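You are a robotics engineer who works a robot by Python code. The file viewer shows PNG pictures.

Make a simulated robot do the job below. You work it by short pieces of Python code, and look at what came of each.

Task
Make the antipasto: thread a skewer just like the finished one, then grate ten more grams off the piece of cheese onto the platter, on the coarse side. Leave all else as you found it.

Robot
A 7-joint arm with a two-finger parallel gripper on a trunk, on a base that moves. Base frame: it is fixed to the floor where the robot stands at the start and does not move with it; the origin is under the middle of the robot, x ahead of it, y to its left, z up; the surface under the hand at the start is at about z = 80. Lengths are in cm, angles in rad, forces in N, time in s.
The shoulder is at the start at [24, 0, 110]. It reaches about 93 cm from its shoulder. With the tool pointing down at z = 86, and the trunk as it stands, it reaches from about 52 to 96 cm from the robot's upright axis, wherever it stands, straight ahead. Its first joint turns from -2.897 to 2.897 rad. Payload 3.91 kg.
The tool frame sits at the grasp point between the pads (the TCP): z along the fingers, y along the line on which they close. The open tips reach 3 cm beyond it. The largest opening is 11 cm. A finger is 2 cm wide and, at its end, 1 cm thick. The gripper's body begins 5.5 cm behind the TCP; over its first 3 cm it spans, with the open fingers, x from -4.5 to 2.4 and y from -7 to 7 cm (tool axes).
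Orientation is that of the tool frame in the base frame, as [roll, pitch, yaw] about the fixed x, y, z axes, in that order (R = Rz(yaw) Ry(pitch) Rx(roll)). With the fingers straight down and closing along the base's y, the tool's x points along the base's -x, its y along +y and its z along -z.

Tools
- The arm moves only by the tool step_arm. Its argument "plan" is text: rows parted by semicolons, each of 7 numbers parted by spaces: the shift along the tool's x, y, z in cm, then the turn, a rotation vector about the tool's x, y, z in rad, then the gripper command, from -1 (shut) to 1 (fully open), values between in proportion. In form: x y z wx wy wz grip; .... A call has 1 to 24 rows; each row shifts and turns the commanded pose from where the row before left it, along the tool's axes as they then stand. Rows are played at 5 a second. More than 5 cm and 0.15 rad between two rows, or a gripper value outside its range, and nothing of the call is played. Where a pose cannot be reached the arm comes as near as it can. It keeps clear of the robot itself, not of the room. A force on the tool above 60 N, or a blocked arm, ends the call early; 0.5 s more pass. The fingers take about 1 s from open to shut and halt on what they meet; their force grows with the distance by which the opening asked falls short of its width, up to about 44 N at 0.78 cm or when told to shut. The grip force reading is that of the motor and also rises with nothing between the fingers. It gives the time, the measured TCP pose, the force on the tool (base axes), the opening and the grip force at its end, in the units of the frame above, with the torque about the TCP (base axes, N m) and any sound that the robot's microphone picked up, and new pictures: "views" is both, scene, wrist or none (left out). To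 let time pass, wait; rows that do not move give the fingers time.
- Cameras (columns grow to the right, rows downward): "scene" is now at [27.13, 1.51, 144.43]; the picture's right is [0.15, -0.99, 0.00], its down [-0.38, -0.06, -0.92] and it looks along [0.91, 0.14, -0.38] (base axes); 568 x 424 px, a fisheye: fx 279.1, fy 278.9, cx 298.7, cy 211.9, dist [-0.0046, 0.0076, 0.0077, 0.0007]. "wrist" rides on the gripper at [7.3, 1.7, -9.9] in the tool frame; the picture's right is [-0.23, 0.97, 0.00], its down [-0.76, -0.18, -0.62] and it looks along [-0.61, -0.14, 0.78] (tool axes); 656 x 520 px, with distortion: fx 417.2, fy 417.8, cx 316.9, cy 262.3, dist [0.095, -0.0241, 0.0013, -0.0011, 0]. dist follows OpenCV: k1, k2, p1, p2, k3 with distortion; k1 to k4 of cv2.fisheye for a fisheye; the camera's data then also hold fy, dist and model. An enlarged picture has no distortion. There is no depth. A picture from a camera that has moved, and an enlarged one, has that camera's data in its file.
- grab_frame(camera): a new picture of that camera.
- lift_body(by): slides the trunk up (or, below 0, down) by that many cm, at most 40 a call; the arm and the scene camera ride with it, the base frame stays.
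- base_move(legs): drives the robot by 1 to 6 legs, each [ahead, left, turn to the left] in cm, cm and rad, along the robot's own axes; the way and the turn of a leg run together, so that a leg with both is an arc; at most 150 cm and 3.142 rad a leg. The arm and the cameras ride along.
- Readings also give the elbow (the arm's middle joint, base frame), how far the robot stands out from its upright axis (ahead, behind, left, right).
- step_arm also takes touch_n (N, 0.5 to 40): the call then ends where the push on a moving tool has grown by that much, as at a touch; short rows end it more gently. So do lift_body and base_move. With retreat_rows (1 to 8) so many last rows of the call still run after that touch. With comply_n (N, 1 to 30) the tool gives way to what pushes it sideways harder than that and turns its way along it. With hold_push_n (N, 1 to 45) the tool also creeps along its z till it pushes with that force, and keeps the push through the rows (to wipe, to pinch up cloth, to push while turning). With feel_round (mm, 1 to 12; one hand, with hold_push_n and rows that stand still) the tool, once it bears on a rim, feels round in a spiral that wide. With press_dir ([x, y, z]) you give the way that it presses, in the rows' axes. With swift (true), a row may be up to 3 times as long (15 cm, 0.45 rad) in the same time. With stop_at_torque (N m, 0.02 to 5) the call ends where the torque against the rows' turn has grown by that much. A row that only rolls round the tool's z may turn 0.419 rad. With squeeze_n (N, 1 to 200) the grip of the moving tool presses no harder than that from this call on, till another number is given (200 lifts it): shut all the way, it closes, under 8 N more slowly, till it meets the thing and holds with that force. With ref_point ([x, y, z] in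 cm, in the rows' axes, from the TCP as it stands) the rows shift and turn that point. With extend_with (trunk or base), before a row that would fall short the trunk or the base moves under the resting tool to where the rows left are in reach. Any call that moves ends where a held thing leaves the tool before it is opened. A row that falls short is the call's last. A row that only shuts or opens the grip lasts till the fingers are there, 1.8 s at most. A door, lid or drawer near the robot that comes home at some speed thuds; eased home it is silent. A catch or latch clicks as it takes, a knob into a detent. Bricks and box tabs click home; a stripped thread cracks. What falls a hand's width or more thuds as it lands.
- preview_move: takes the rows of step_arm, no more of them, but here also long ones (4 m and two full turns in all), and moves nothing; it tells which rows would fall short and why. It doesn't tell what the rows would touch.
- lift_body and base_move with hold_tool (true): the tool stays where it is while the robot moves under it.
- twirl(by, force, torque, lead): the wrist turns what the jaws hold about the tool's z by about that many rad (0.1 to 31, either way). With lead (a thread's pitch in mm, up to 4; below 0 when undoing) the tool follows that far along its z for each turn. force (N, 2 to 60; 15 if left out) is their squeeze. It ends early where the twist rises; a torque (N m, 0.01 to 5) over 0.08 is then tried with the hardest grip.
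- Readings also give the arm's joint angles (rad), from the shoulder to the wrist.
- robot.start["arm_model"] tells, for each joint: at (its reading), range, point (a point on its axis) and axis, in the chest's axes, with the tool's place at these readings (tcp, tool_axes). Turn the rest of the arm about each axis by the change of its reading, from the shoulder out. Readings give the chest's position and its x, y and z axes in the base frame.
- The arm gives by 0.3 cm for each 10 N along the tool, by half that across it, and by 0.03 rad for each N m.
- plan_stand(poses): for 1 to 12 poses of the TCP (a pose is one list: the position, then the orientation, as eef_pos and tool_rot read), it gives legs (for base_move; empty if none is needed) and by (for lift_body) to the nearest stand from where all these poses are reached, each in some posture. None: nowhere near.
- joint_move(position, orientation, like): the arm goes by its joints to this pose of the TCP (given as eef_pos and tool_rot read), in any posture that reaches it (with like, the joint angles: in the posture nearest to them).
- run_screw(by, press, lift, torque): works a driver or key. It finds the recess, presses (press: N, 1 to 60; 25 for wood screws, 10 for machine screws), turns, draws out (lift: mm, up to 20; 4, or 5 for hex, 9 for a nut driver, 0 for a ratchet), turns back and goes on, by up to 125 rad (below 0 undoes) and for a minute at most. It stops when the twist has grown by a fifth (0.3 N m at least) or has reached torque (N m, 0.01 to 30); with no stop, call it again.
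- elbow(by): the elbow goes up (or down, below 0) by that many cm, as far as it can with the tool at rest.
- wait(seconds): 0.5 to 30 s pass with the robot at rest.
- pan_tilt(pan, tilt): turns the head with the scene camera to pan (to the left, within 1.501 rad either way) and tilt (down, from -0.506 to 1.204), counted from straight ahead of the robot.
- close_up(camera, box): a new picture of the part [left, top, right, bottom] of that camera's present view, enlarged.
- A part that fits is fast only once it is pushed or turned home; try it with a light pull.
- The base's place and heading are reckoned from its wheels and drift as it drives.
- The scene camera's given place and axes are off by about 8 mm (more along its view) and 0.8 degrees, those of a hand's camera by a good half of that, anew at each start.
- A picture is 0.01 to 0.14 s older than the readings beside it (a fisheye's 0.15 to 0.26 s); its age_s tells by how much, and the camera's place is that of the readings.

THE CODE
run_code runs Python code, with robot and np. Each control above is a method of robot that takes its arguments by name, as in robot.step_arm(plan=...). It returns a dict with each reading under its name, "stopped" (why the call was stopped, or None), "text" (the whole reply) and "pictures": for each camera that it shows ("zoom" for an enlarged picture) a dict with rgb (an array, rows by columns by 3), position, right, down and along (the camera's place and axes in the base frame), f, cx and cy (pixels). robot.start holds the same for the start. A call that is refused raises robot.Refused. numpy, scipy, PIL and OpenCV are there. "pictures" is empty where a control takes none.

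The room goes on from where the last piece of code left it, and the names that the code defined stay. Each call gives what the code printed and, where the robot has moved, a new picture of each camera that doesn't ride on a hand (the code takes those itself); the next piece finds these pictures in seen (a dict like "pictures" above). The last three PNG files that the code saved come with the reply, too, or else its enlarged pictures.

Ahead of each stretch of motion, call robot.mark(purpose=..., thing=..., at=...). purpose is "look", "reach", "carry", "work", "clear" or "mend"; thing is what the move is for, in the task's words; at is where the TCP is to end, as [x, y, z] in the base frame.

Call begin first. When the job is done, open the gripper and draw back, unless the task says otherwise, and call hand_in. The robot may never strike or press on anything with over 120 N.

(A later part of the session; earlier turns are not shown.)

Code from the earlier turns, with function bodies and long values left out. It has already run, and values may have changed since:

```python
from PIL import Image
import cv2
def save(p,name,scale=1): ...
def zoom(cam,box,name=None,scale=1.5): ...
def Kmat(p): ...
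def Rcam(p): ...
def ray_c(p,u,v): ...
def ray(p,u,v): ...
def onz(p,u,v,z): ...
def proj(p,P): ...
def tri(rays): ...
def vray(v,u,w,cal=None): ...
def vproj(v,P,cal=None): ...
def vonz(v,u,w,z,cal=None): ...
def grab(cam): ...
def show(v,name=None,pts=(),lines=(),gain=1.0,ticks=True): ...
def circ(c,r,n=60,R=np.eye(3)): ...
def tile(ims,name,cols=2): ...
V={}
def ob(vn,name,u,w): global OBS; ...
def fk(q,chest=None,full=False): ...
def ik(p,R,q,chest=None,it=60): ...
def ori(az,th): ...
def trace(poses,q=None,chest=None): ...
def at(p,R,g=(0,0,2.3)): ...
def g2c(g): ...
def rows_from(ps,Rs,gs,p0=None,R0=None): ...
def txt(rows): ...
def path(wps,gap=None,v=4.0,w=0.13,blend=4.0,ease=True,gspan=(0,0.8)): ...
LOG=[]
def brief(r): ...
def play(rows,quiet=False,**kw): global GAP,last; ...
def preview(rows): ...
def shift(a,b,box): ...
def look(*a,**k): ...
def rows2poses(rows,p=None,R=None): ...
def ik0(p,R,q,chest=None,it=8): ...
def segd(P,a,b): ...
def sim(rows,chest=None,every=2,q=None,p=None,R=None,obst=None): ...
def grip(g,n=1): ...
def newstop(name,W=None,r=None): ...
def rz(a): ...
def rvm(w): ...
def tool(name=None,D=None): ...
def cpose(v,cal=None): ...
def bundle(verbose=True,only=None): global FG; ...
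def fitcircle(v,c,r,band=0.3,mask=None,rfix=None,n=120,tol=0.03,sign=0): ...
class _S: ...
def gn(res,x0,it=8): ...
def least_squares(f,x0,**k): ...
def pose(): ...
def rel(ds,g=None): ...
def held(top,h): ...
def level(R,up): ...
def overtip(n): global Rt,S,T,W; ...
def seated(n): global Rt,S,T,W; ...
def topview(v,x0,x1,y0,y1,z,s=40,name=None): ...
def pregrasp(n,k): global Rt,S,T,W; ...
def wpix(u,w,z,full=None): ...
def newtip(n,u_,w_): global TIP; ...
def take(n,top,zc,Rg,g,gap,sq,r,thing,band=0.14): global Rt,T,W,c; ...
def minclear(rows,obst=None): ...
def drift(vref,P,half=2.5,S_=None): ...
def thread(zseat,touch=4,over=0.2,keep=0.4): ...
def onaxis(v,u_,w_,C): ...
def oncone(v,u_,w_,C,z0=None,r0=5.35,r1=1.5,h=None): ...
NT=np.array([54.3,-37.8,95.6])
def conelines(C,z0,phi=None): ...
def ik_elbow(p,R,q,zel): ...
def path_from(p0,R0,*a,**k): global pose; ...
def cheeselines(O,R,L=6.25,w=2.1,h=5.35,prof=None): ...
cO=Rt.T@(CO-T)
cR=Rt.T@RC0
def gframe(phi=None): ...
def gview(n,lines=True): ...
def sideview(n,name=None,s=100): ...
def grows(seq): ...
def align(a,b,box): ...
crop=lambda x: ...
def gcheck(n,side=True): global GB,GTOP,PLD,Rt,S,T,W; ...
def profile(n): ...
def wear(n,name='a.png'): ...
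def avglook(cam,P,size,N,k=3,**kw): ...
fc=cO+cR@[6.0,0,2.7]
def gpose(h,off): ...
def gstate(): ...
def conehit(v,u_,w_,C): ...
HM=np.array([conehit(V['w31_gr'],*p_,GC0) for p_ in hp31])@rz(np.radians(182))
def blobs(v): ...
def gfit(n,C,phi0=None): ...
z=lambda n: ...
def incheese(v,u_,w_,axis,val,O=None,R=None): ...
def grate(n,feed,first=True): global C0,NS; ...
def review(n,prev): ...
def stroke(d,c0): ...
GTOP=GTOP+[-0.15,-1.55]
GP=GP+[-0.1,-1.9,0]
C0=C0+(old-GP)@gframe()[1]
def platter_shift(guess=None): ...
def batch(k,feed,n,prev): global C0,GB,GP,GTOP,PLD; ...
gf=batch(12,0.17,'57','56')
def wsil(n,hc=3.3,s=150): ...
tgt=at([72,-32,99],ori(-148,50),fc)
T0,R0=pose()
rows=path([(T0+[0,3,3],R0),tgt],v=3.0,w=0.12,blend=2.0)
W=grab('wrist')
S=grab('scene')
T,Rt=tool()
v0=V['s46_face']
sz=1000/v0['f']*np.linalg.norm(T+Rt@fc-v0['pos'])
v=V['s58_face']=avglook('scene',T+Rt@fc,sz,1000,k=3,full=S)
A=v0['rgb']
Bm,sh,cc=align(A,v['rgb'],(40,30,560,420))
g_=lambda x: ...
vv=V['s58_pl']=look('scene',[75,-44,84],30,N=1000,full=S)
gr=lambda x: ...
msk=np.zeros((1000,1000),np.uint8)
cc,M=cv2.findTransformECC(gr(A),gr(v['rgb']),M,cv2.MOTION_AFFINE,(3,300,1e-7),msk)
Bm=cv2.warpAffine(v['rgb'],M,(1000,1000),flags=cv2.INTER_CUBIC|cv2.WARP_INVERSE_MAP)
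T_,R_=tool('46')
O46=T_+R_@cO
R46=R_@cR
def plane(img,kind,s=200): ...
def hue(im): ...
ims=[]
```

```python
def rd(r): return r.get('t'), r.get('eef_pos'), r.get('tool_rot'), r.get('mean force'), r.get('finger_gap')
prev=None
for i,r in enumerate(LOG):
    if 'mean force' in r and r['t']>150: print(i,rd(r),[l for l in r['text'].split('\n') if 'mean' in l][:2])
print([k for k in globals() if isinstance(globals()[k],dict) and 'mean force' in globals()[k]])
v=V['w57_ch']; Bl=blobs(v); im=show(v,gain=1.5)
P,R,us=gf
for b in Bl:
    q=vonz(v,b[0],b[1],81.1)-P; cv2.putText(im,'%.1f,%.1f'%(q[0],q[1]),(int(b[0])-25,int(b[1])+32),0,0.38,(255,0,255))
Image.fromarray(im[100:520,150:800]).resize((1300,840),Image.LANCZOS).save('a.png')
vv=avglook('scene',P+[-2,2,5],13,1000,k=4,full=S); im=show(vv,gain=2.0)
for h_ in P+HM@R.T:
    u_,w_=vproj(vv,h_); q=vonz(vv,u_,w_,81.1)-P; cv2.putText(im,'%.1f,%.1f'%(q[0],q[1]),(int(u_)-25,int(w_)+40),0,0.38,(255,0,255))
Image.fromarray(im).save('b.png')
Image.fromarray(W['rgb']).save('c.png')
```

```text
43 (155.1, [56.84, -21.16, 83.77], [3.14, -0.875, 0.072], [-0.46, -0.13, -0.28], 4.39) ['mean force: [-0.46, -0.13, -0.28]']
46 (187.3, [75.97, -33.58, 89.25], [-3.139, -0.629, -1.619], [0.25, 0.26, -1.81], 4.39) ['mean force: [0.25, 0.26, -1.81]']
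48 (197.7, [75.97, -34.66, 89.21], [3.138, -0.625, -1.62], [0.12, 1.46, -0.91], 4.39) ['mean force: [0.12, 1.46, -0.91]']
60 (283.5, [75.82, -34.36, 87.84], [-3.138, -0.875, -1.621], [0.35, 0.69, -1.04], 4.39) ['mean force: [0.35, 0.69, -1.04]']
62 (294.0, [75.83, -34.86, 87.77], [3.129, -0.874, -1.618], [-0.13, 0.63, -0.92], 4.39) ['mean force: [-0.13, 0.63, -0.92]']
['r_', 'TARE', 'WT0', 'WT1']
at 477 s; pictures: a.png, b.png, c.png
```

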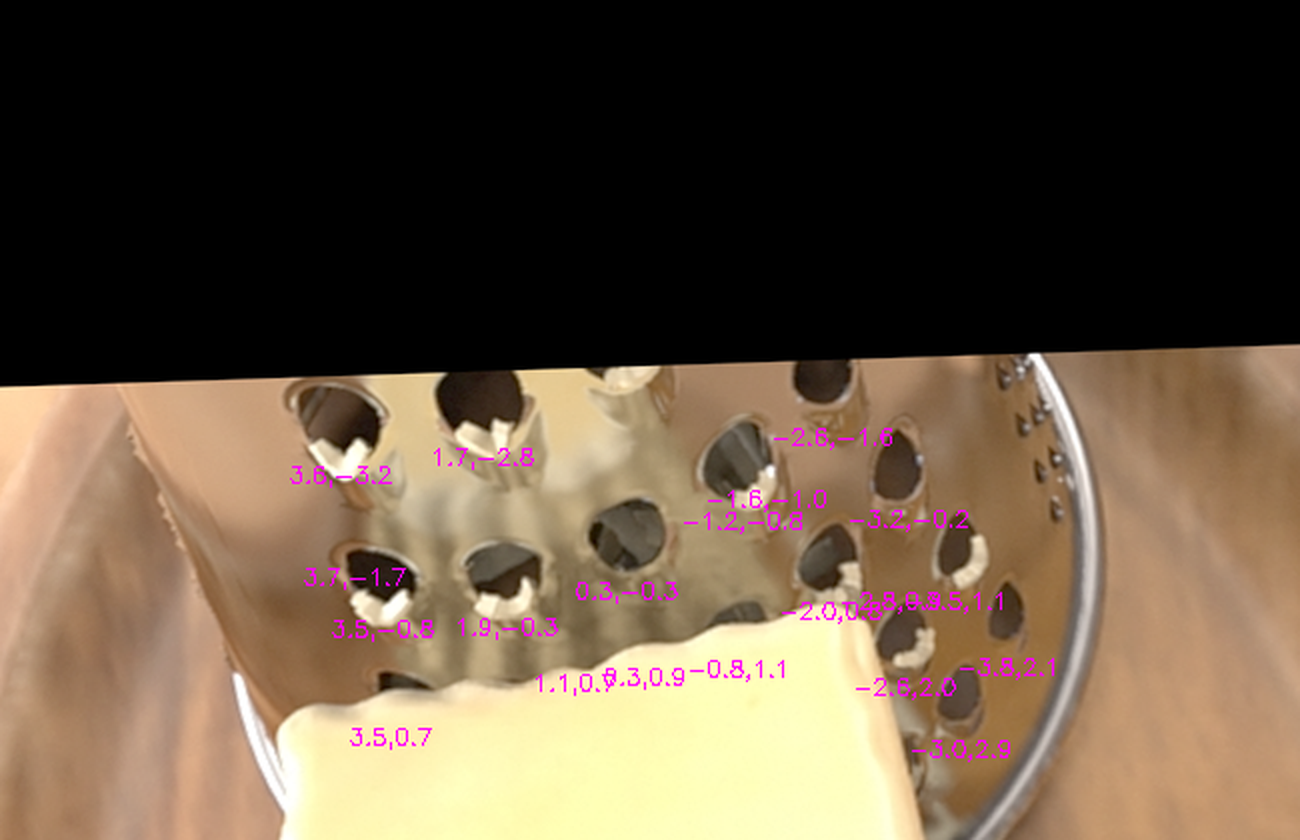

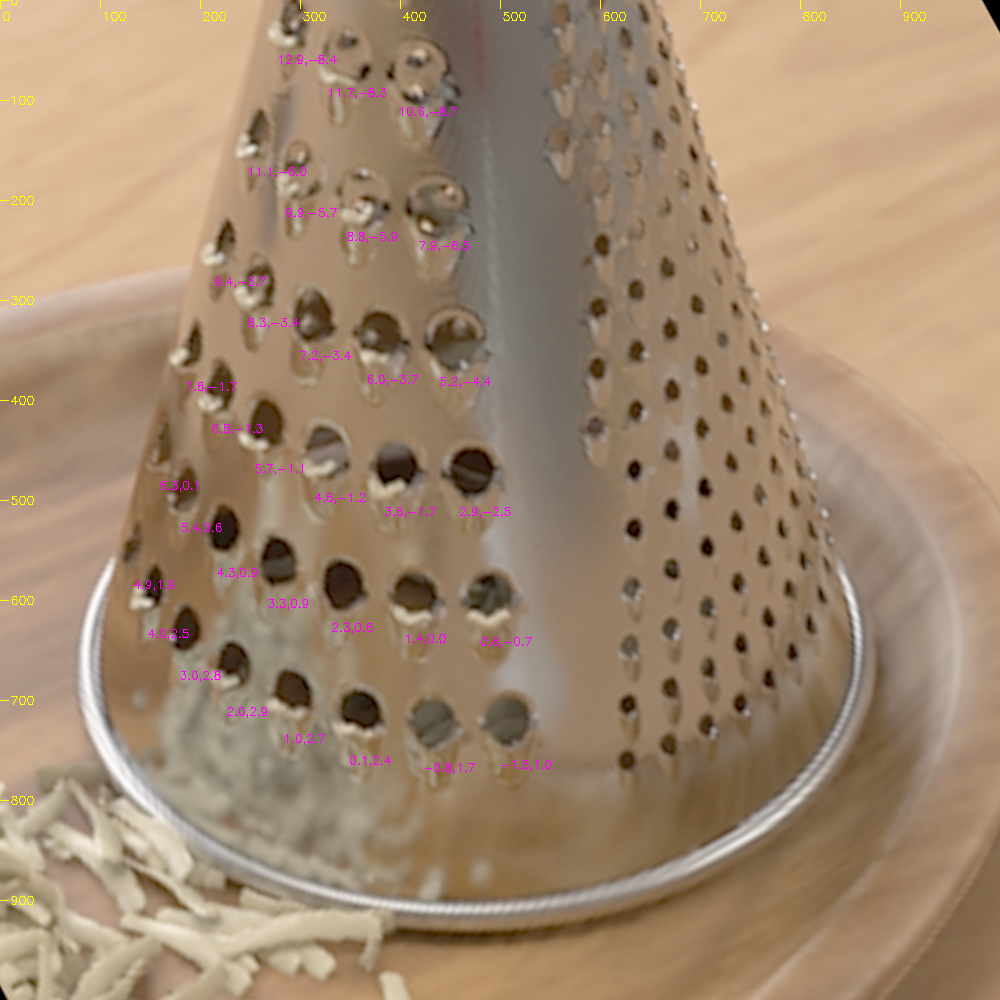

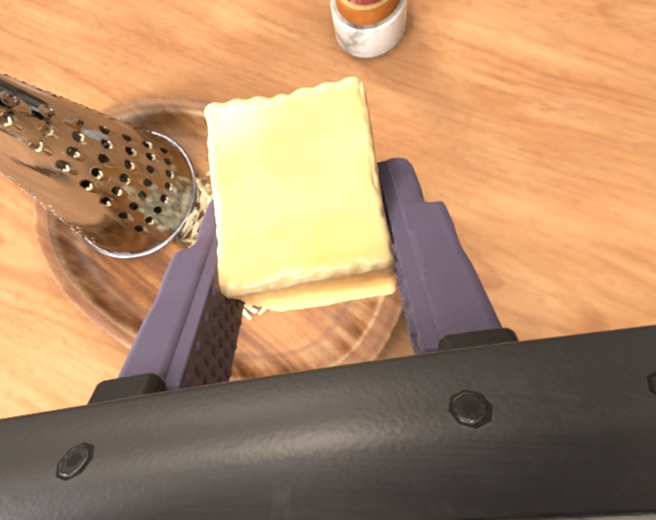

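```python
for k in ('TARE','WT0','WT1'): print(k,rd(globals()[k]))
print([k for k in V if k.startswith('s') and not k[1].isdigit()])
vv=V['s58_tab']=look('scene',[80,-28,80],75,N=1300,full=S)
topview(vv,48,112,-76,8,80.5,14,'a.png')
vv=V['s58_left']=look('scene',[76,-33,81],26,N=1000,full=S)
topview(vv,63,89,-46,-22,81.9,40,'b.png')
topview(V['s_platter'],63,90,-53,-17,81.9,35,'c.png')
```

```text
TARE (152.2, [56.55, -21.11, 89.7], [-3.139, -0.872, 0.063], [0.07, 0.07, -0.05], 6.45)
WT0 (174.0, [76.56, -33.01, 95.05], [3.134, -0.631, -1.614], [-0.04, 0.01, -1.52], 4.39)
WT1 (271.8, [75.91, -36.27, 95.17], [-3.134, -0.623, -1.627], [-0.04, -0.01, -1.43], 4.39)
['s_holder', 's_grip', 's_sk', 's_model', 's_cheese', 's_platter', 's_grater']
at 477 s; pictures: a.png, b.png, c.png
```

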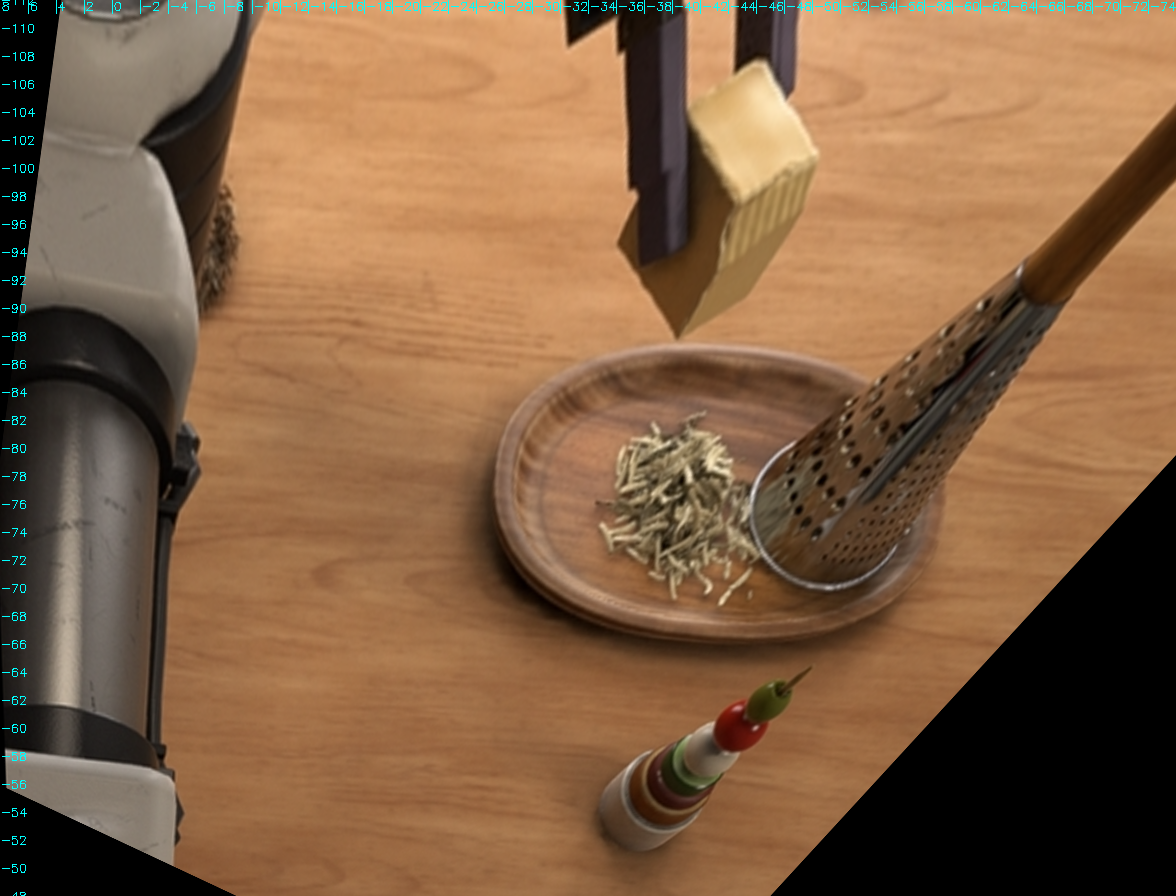

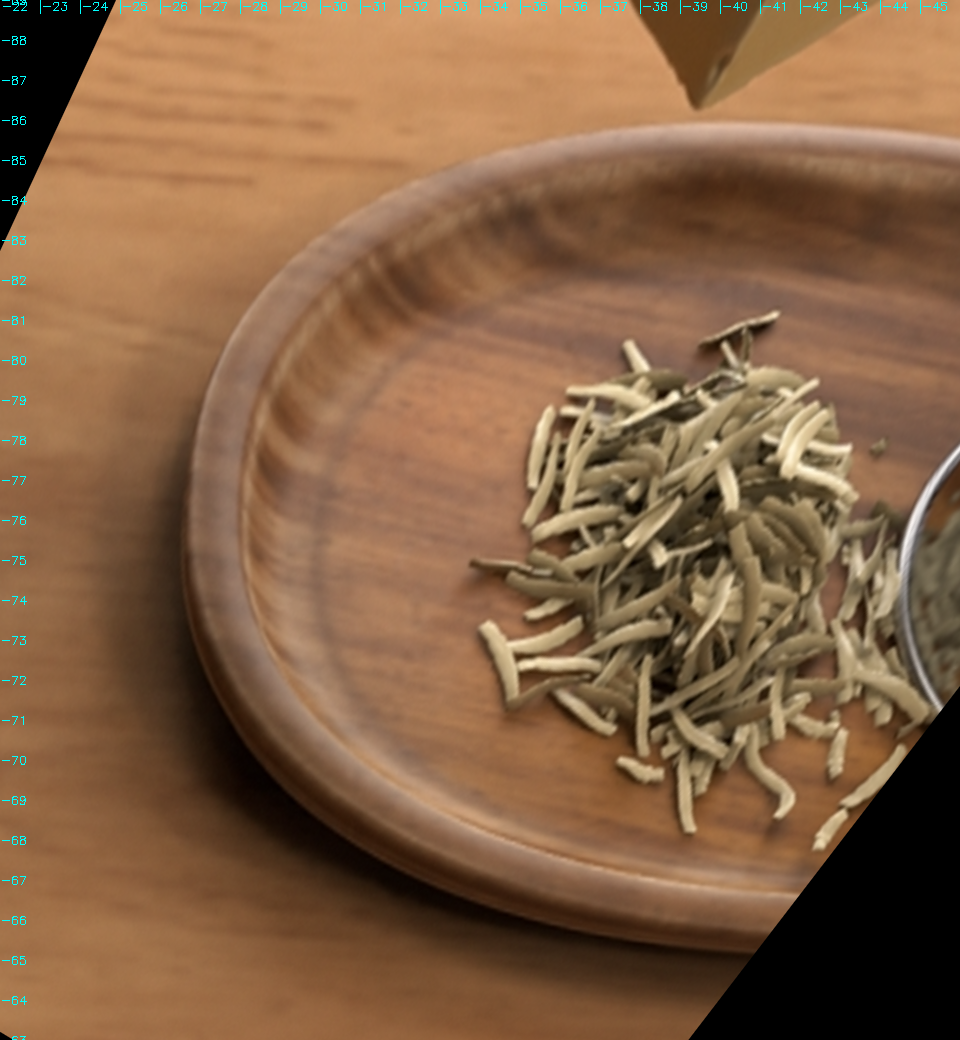

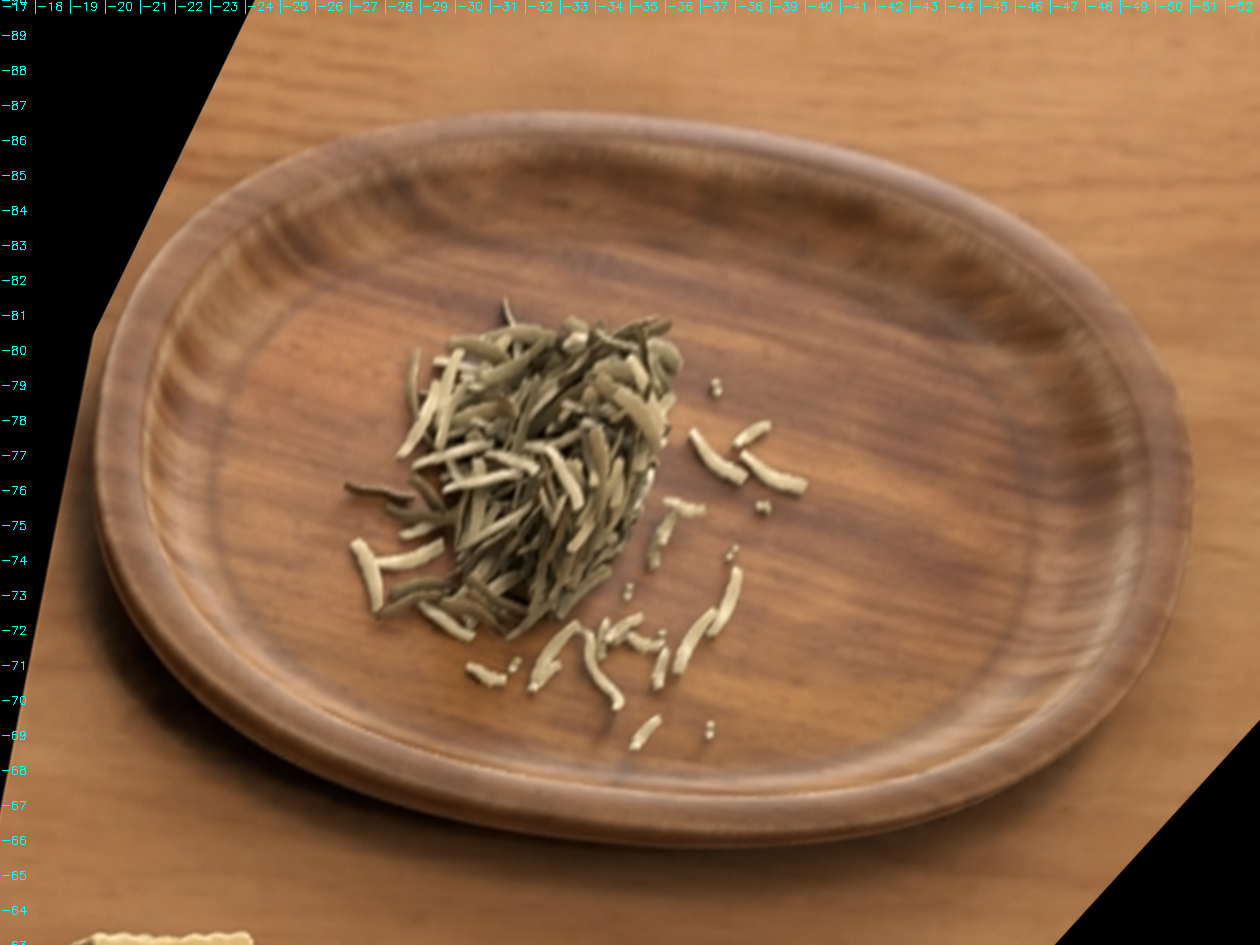

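```python
vw=V['w58_gr']=avglook('wrist',P+[0,3,4.5],11,1000,k=4,full=W); im=show(vw,gain=2.2)
def over(v_,u_,w_,c=(-0.4,-0.3)):
    o,d_=vray(v_,u_,w_); o=o-P; t=-((o[:2]-c)@d_[:2])/(d_[:2]@d_[:2]); q=o+t*d_; return np.cross(np.r_[d_[:2],0]/np.linalg.norm(d_[:2]),np.r_[q[:2]-c,0])[2],q[2]+P[2]-80.86
for h_ in P+HM@R.T:
    u_,w_=vproj(vw,h_); q=over(vw,u_,w_); cv2.putText(im,'%.1f,h%.1f'%(q[0],q[1]),(int(u_)-30,int(w_)+42),0,0.42,(255,0,255))
Image.fromarray(im).save('a.png')
vs=avglook('scene',P+[-3,1.5,3.5],8,1000,k=8,full=S); im=show(vs,gain=1.8)
for hh in (0,1,2,3): 
    u_,w_=vproj(vs,np.r_[P[:2]+[-0.4,-0.3],80.86+hh]); cv2.drawMarker(im,(int(u_),int(w_)),(255,0,255),cv2.MARKER_CROSS,12,1)
uv=vproj(vs,np.array(circ(np.r_[P[:2]+[-0.4,-0.3],80.95],2.3))); cv2.polylines(im,[uv.astype(np.int32)],False,(255,0,255),1)
Image.fromarray(im).save('b.png')
```

```text
at 477 s; pictures: a.png, b.png
```

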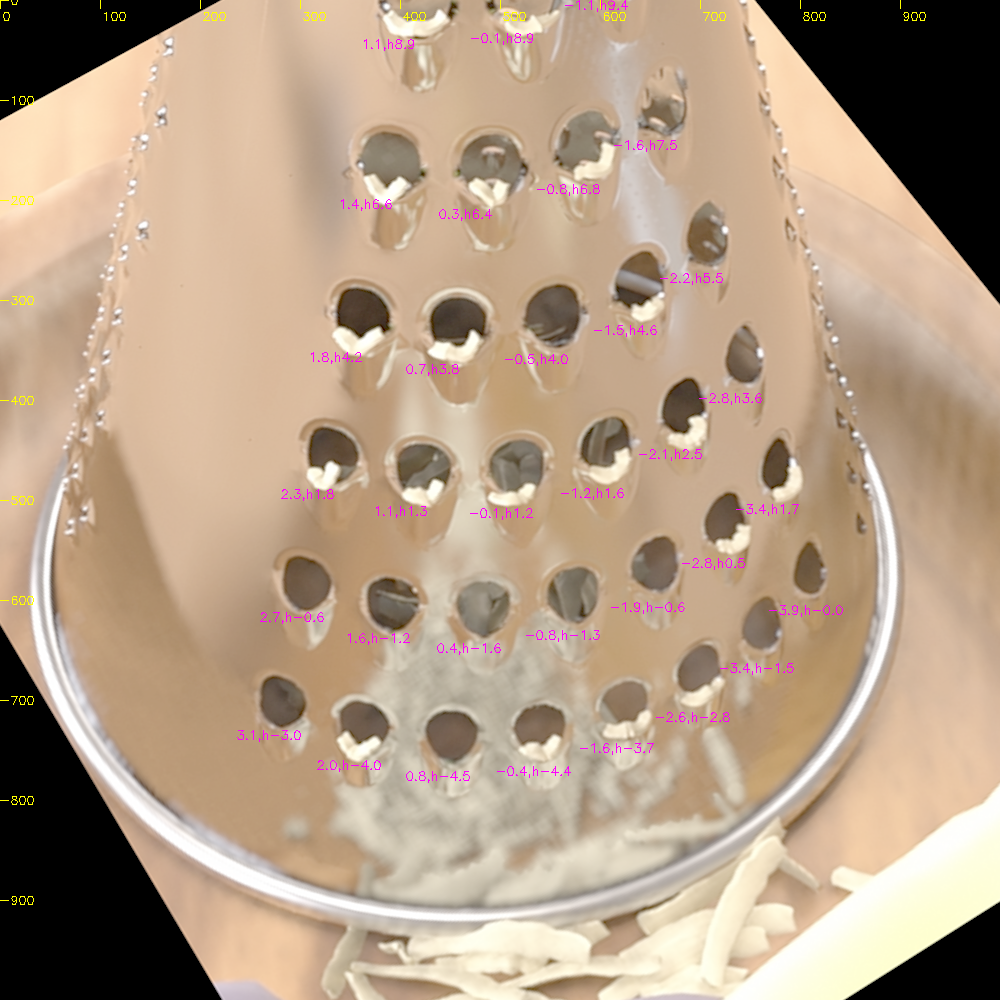

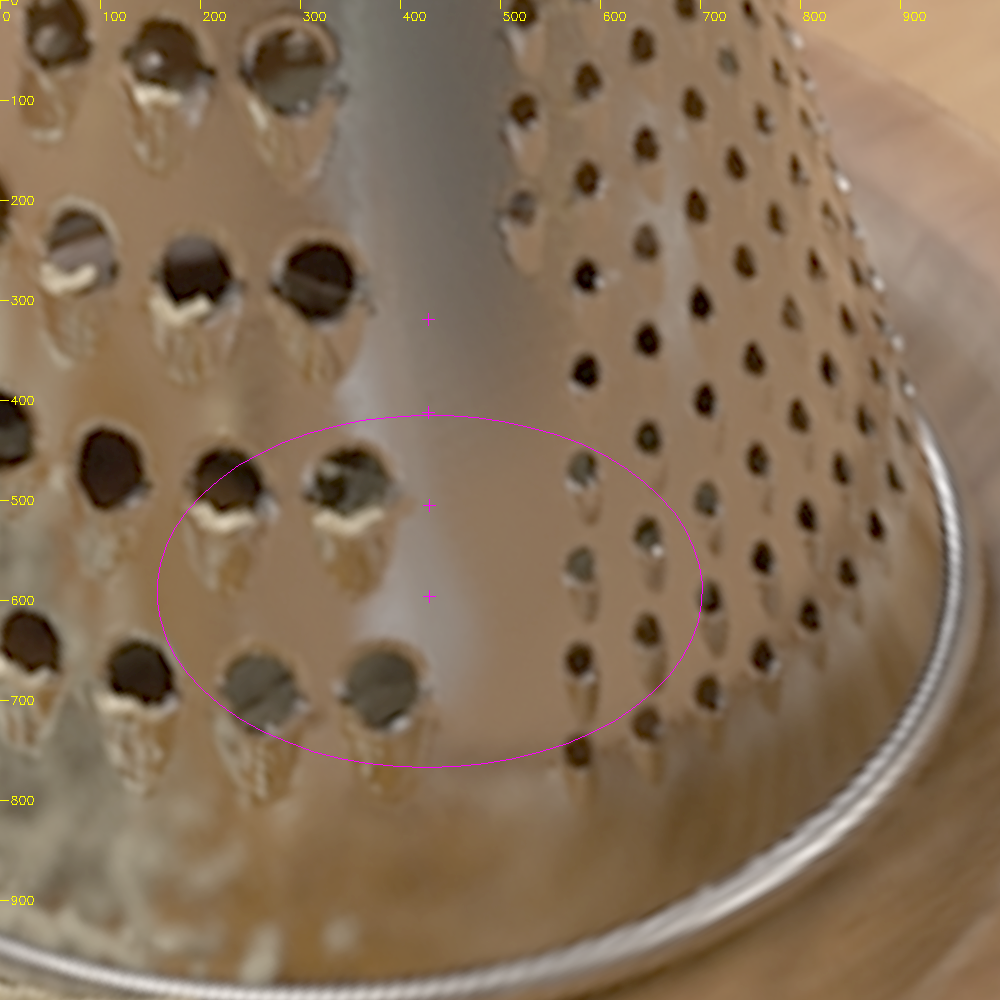

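```python
eg=cO+cR@[6.02,0,0]; print(eg)
Rp=ori(-95,0)
p0=at([75.7,-30.0,84.0],Rp,eg); p1=at([75.7,-30.0,81.35],Rp,eg); p2=at([78.6,-12.0,81.35],Rp,eg)
GPsave=GP.copy(); GP=GP+[2.3,17,0]; p3=gpose(11.5,C0+1); p4=gpose(3,C0); GP=GPsave
rows=path([p0,p1,p2,(p2[0]+[0,-1,5],Rp),p3,p4],v=3,w=0.12,blend=0.5)
sim(rows,every=3); print(minclear(rows))
print([j['range'] for j in robot.start['arm_model']['joints']] if 'joints' in robot.start['arm_model'] else robot.start['arm_model'])
```

```text
[0.31  0.008 6.41 ]
0 [ 76.4 -29.3  99.7] [-0.11  1.69  1.72  0.84  0.56  1.74  1.76] e0.0 elbow [ 60.   0. 114.] ['up 18 fore 18 hand 37 cam 38']
3 [ 76.2 -29.4  97. ] [-0.2   1.78  1.81  1.11  0.65  1.46  1.47] e0.0 elbow [ 59.   4. 117.] ['up 21 fore 20 hand 36 cam 39']
6 [ 76.  -29.5  94.4] [-0.19  1.9   1.94  1.28  0.76  1.26  1.14] e0.0 elbow [ 58.   3. 121.] ['up 24 fore 23 hand 36 cam 41']
9 [ 75.8 -29.6  91.7] [-0.1   2.    2.1   1.38  0.88  1.14  0.77] e0.0 elbow [ 58.   0. 124.] ['up 28 fore 27 hand 37 cam 44']
12 [ 76.1 -27.4  87.8] [-0.07  2.01  2.21  1.43  0.97  1.07  0.6 ] e0.0 elbow [ 58.  -0. 124.] ['up 28 fore 26 hand 35 cam 42']
15 [ 77.5 -18.8  87.8] [-0.25  2.05  2.21  1.53  0.97  1.03  0.71] e0.0 elbow [ 57.   5. 125.] ['up 29 fore 23 hand 28 cam 34']
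18 [ 78.6 -12.   89.4] [-0.39  2.09  2.19  1.57  0.96  1.04  0.83] e0.0 elbow [ 55.  10. 126.] ['up 30 fore 22 hand 23 cam 29']
21 [ 78.2 -17.   94.3] [-0.45  2.09  2.05  1.56  0.82  1.02  0.87] e0.0 elbow [ 54.  11. 127.] ['up 31 fore 24 hand 26 cam 32']
24 [ 77.6 -23.9  96.7] [-0.5   1.97  1.89  1.57  0.69  0.87  0.91] e0.0 elbow [ 55.  13. 123.] ['up 29 fore 22 hand 28 cam 35']
27 [ 77.5 -25.   90.8] [-0.5   1.84  1.93  1.58  0.72  0.75  0.97] e0.0 elbow [ 56.  14. 119.] ['up 24 fore 17 hand 25 cam 33']
29 [ 77.5 -24.8  88.7] [-0.5   1.81  1.96  1.58  0.74  0.73  0.98] e0.0 elbow [ 57.  14. 117.] ['up 23 fore 15 hand 24 cam 33']
[18.192 15.076 22.695 28.632 -0.   ]
{'at': [-1.47655, 1.60029, 1.15157, 2.00678, 1.35647, 1.93522, 2.56546], 'range': [[-2.86234, 2.86234], [-1.15192, 2.16421], [-2.56563, 2.56563], [0.03491, 2.56563], [-2.86234, 2.86234], [-2.00713, 2.00713], [-3.00197, 3.00197]], 'point': [[10.0, 0.0, 10.0], [10.0, 0.0, 0.0], [11.02, 10.75, 0.32], [16.59, 35.48, 2.5], [27.27, 32.65, 7.3], [46.45, 20.19, 16.03], [46.45, 20.19, 9.03]], 'axis': [[0.0, 0.0, -1.0], [0.9956, -0.0941, 0.0], [0.0941, 0.9951, 0.0295], [0.4078, -0.0115, -0.913], [0.7835, -0.5091, 0.3563], [0.5448, 0.8385, 0.0], [0.0, 0.0, -1.0]], 'slides': [False, False, False, False, False, False, False], 'tcp': [46.45, 20.19, -4.47], 'tool_axes': [[-1.0, 0.0, 0.0], [0.0, 1.0, 0.0], [0.0, 0.0, -1.0]]}
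at 477 s; pictures: none, as the robot has not moved
```

```python
p0=at([75.7,-30.6,84.5],Rp,eg); p1=at([75.7,-30.5,81.45],Rp,eg)
robot.mark(purpose='mend',thing='platter that slid while grating',at=[float(x) for x in p1[0]])
play(path([p0,p1],v=2.0,w=0.11,blend=1.5))
W=grab('wrist'); newstop('59',W); S=grab('scene'); T,Rt=tool(); print(T+Rt@eg)
Oc=T+Rt@cO; Rk=Rt@cR
v=V['s59']=look('scene',T+Rt@eg+[0,-2,2],20,N=1000,full=S); show(v,'a.png',lines=cheeselines(Oc,Rk,w=2.2),gain=1.2)
Image.fromarray(W['rgb']).save('b.png'); W59=W
```

```text
t: 480.6 | eef_pos: [75.77, -29.97, 87.7] | tool_rot: [3.14, 0.003, -1.658] | contact_force: [0.1, -0.5, -1.5] | torque: [0.0, 0.0, -0.01] | finger_gap: 4.39 | finger_force: 22.0 | joints allow a turn about the tool's z of: [2.443, -3.665]
stop 59 cam-eef [ 0.121 -0.082 -0.047] fk-eef [ 0.142 -0.034  0.08 ] fkR [ 0.001 -0.002  0.001] chest [14.02, -0.01, 110.02]
[ 75.771 -30.284  81.273]
at 481 s; pictures: scene, a.png, b.png
```

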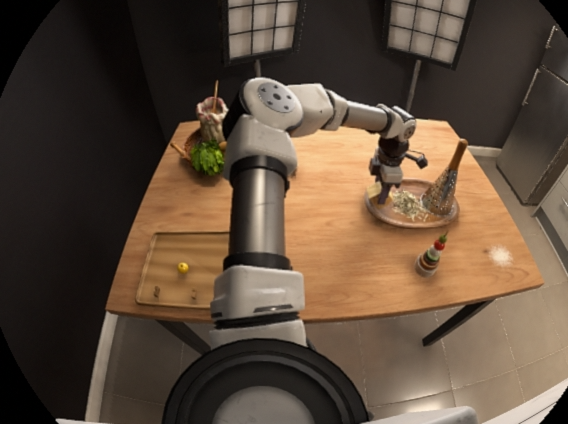

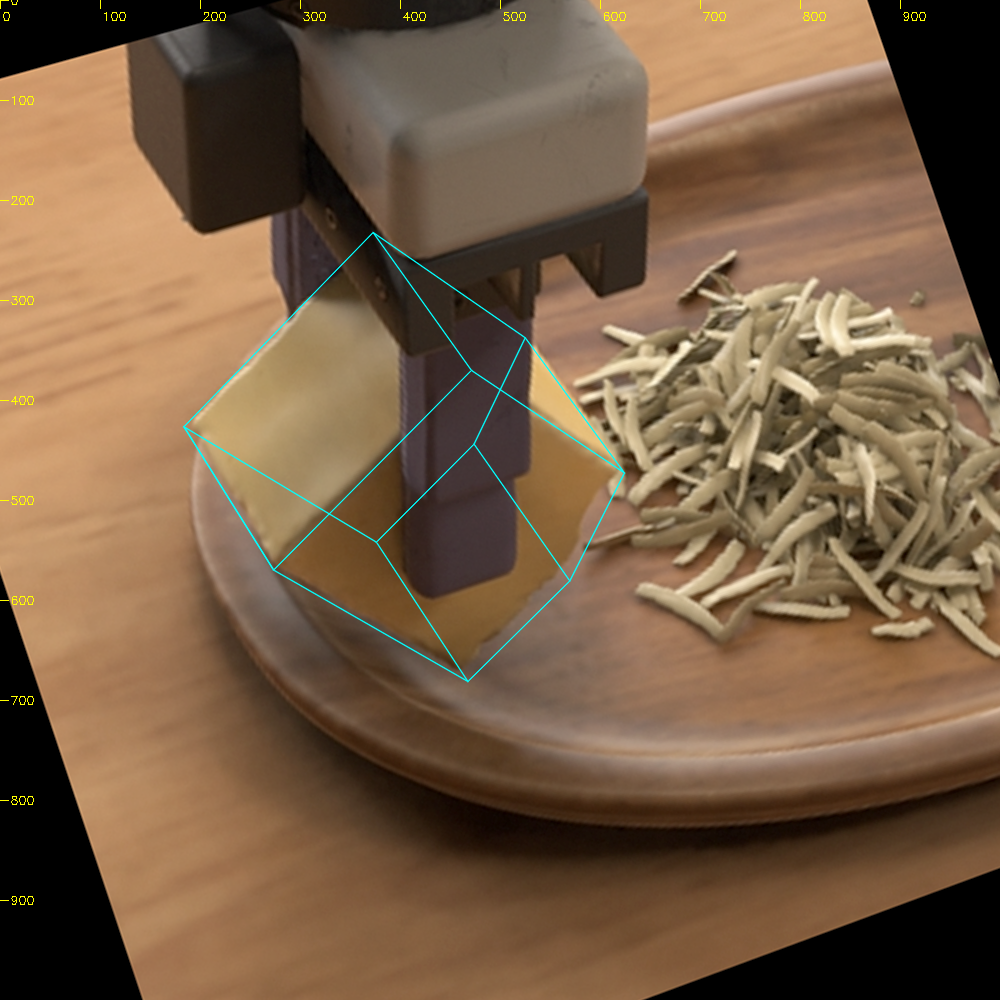

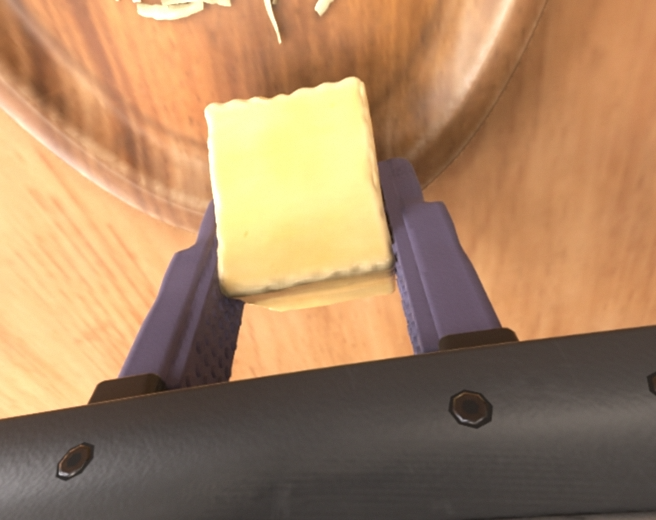

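```python
p2=at([78.5,-12.5,81.45],Rp,eg)
robot.mark(purpose='mend',thing='platter that slid while grating',at=[float(x) for x in p2[0]])
play(path([p2],v=1.0),touch_n=9)
W=grab('wrist'); newstop('60',W); S=grab('scene'); T,Rt=tool(); print(T+Rt@eg)
v=V['s60']=look('scene',[77.5,-27,85],42,N=1000,full=S); show(v,'a.png',gain=1.2)
tile([W59['rgb'],W['rgb']],'b.png',2)
```

```text
STOPPED stopped in row 12: the force on the tool changed by as much as was asked; the commanded pose now lies on the row's line, as far along as the tool got
t: 485.8 | eef_pos: [77.35, -20.24, 88.05] | tool_rot: [3.14, 0.004, -1.658] | contact_force: [-0.1, 0.6, -1.7] | torque: [-0.02, 0.03, -0.01] | finger_gap: 4.39 | finger_force: 21.5 | joints allow a turn about the tool's z of: [2.443, -3.665] | stopped in row 12: the force on the tool changed by as much as was asked; the commanded pose now lies on the row's line, as far along as the tool got
stop 60 cam-eef [ 0.006 -0.011  0.025] fk-eef [-0.056 -0.131 -0.031] fkR [ 0.001 -0.001 -0.001] chest [13.95, -0.01, 110.02]
[ 77.313 -20.528  81.647]
at 486 s; pictures: scene, a.png, b.png
```

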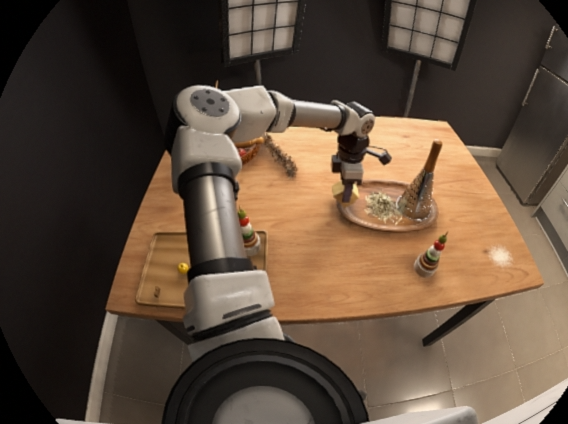

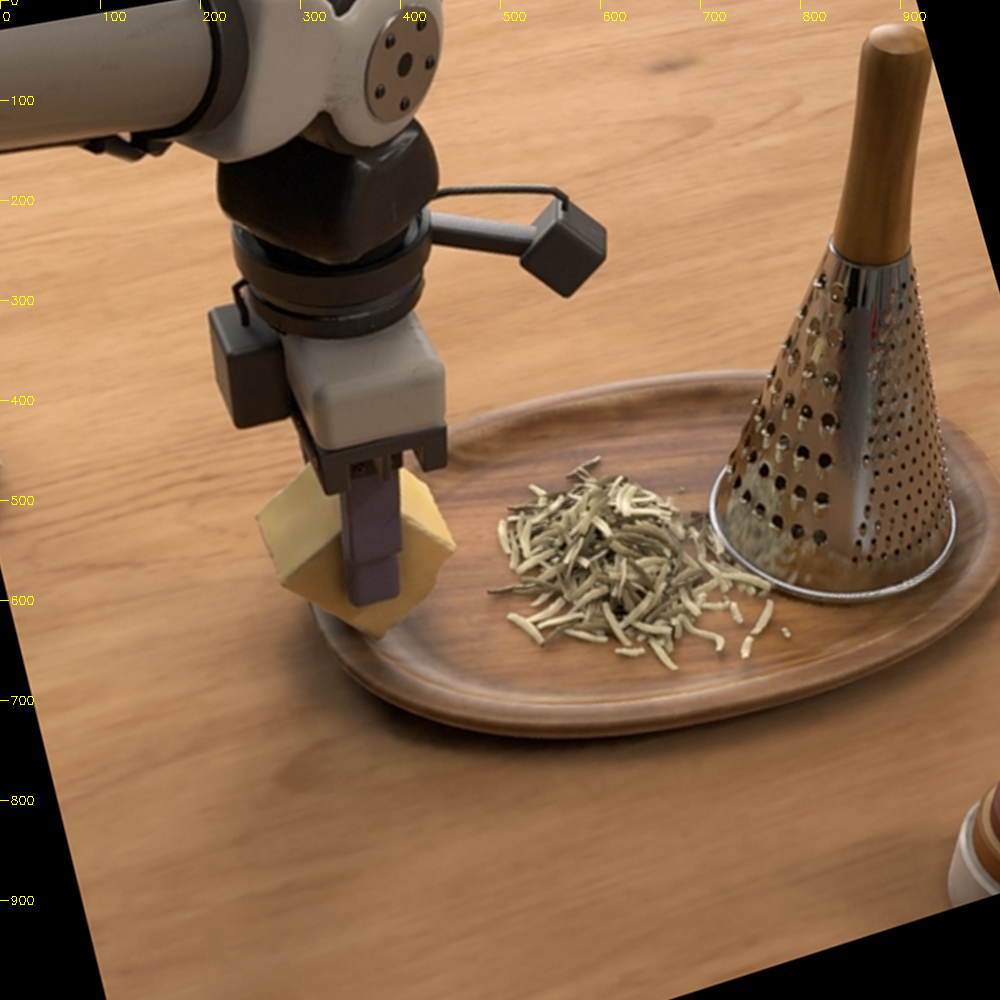

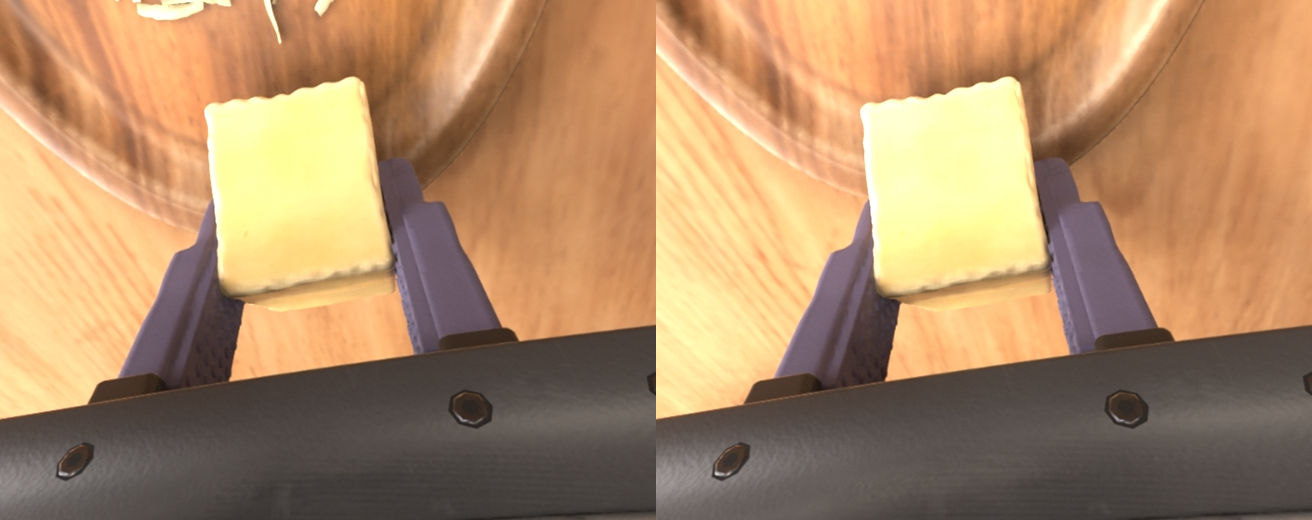

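```python
PLD=platter_shift([0,1.3])
p2=at([78.7,-12.3,81.6],Rp,eg)
robot.mark(purpose='mend',thing='platter that slid while grating',at=[float(x) for x in p2[0]])
play(path([p2],v=1.0),touch_n=9)
W=grab('wrist'); newstop('61',W); S=grab('scene'); T,Rt=tool(); print(T+Rt@eg)
v=V['s61']=look('scene',[77.5,-25,87],42,N=1000,full=S); show(v,'a.png',gain=1.2)
tile([W59['rgb'],W['rgb']],'b.png',2)
topview(v,63,92,-46,-6,81.9,30,'c.png')
```

```text
platter shift [-0.6   1.35] 0.66
t: 490.5 | eef_pos: [78.68, -12.24, 88.07] | tool_rot: [-3.139, -0.005, -1.66] | contact_force: [-0.3, -4.8, 3.3] | torque: [-0.3, -0.01, -0.04] | finger_gap: 4.39 | finger_force: 21.6 | joints allow a turn about the tool's z of: [2.269, -3.84]
stop 61 cam-eef [0.061 0.039 0.003] fk-eef [-0.004  0.045  0.052] fkR [-0.     0.001  0.002] chest [13.92, -0.05, 110.04]
[ 78.68  -12.574  81.663]
at 491 s; pictures: scene, a.png, b.png, c.png
```

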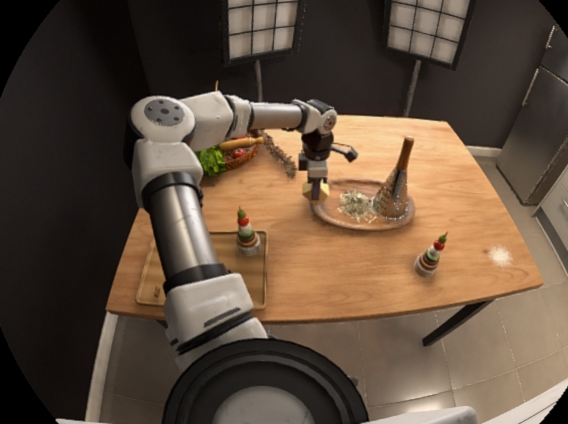

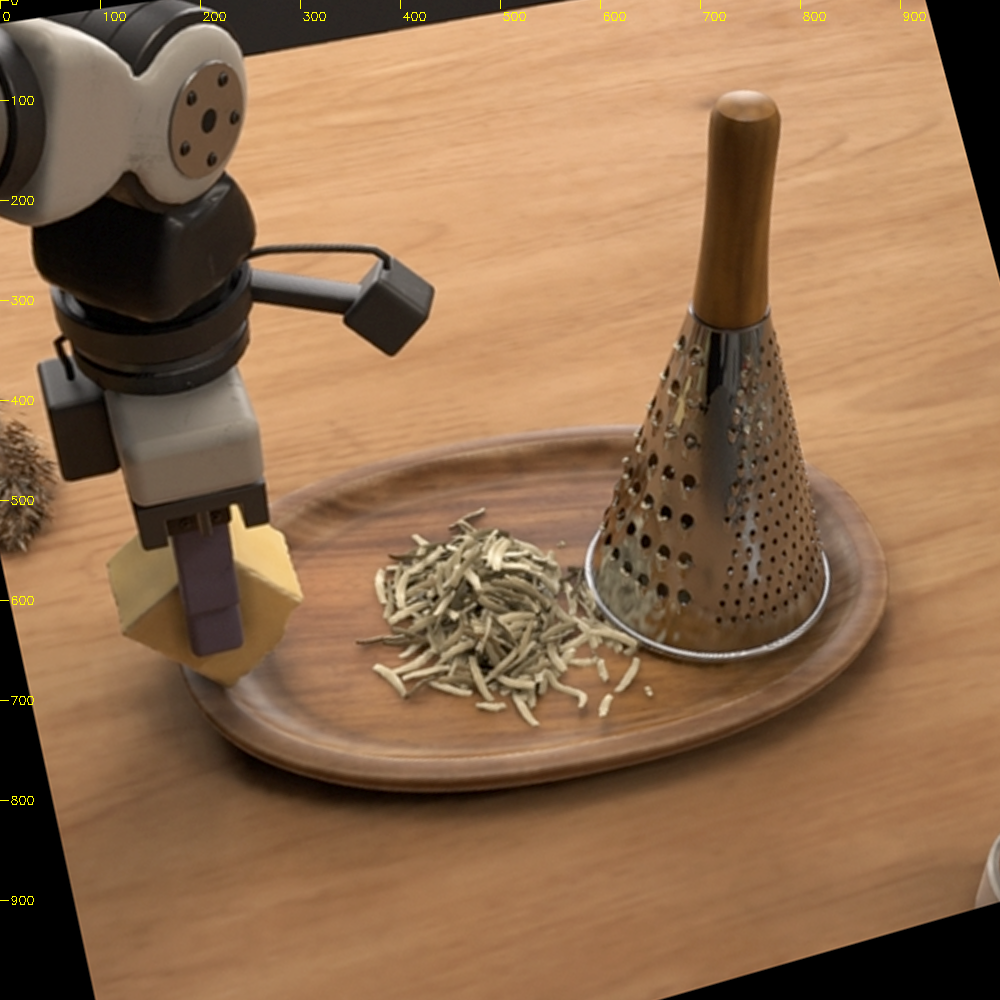

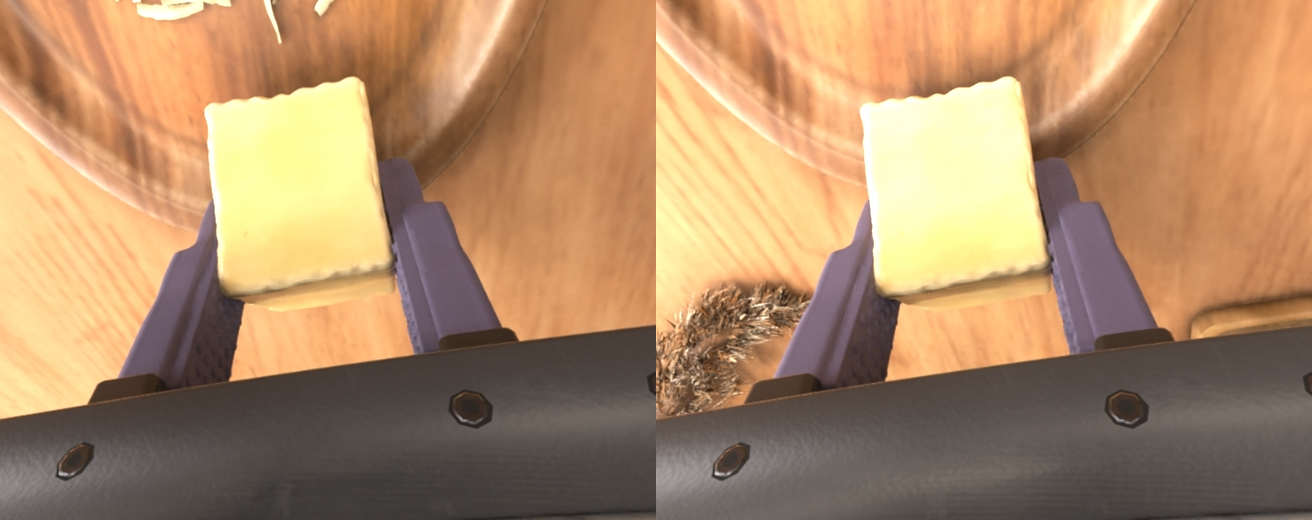

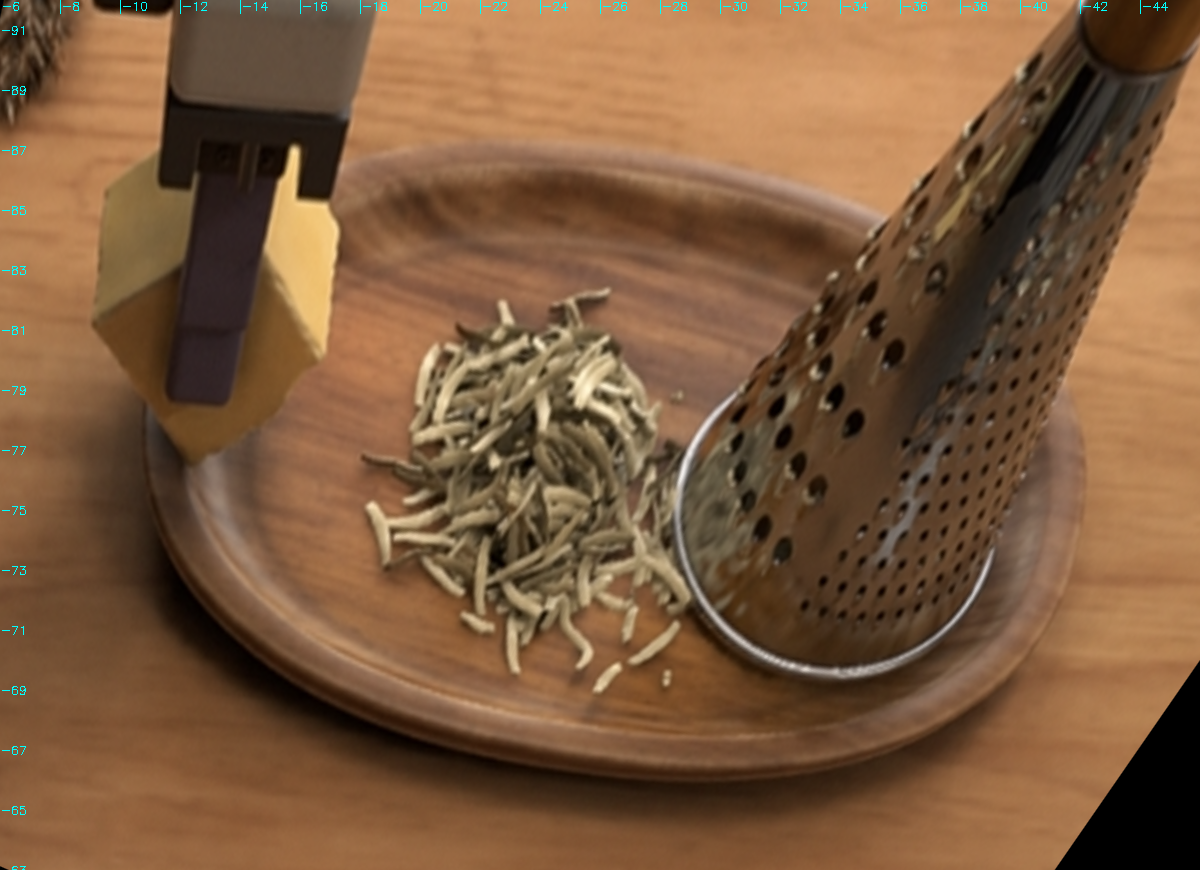

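```python
GP=np.array([75.4,-34.2,80.86])
v=V['s61_ch']=look('scene',GP+[0,3,7.5],22,N=1000,full=S)
c_=fitcircle(v,np.r_[75.55,-34.4,81.06],5.3,0.7,mask=lambda u,w:w>640 and u>430,rfix=5.3); GB=c_[0]; print(GB,c_[2])
show(v,'c.png',lines=[circ(GB,5.3)])
GP=np.r_[GB[:2]+[-0.3,0.15],80.86]; GTOP=GB[:2]+[-0.1,0.5]; PLD=np.array([1.,9.])
T0,R0=pose(); tgt=gpose(5.0,1.0)
robot.mark(purpose='carry',thing='piece of cheese to the coarse side of the grater',at=[float(x) for x in tgt[0]])
rows=path([(T0+[0,-1.5,4.5],R0),(np.array([77,-19.5,93.0]),ori(-94,19)),tgt],v=2.2,w=0.11,blend=1.2)
print(min((p+R_@eg)[2] for p,R_ in rows2poses(rows)[3:]),minclear(rows))
play(rows)
W=grab('wrist'); newstop('62',W); S=grab('scene'); T,Rt=tool(); gstate(); gview('62',False)
gf=gfit('62',[GB[0]-0.4,GB[1],80.9])
```

```text
[ 75.67  -34.313  81.06 ] 47
86.1279243526023 [21.554 13.702 23.085 28.997 -0.   ]
t: 496.6 | eef_pos: [75.81, -24.68, 90.6] | tool_rot: [-3.136, -0.65, -1.622] | contact_force: [0.2, -0.1, -1.6] | torque: [-0.01, 0.01, 0.03] | finger_gap: 4.39 | finger_force: 21.6 | joints allow a turn about the tool's z of: [2.269, -4.363]
stop 62 cam-eef [0.005 0.034 0.139] fk-eef [ 0.005  0.058 -0.001] fkR [-0.    -0.001  0.   ] chest [14.06, 0.03, 110.09]
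h 4.61 off 1.00 side 0.02 | Fn -0.12 Ft -0.11 Fside -0.20
62 holes 16 cost 12.9 base [ 75.319 -34.407  80.872] tilt [-0.6  1. ] phi 94 cone at u (bottom, top of face) 7.54 7.58
at 497 s; pictures: scene, c.png, a.png, b.png
```

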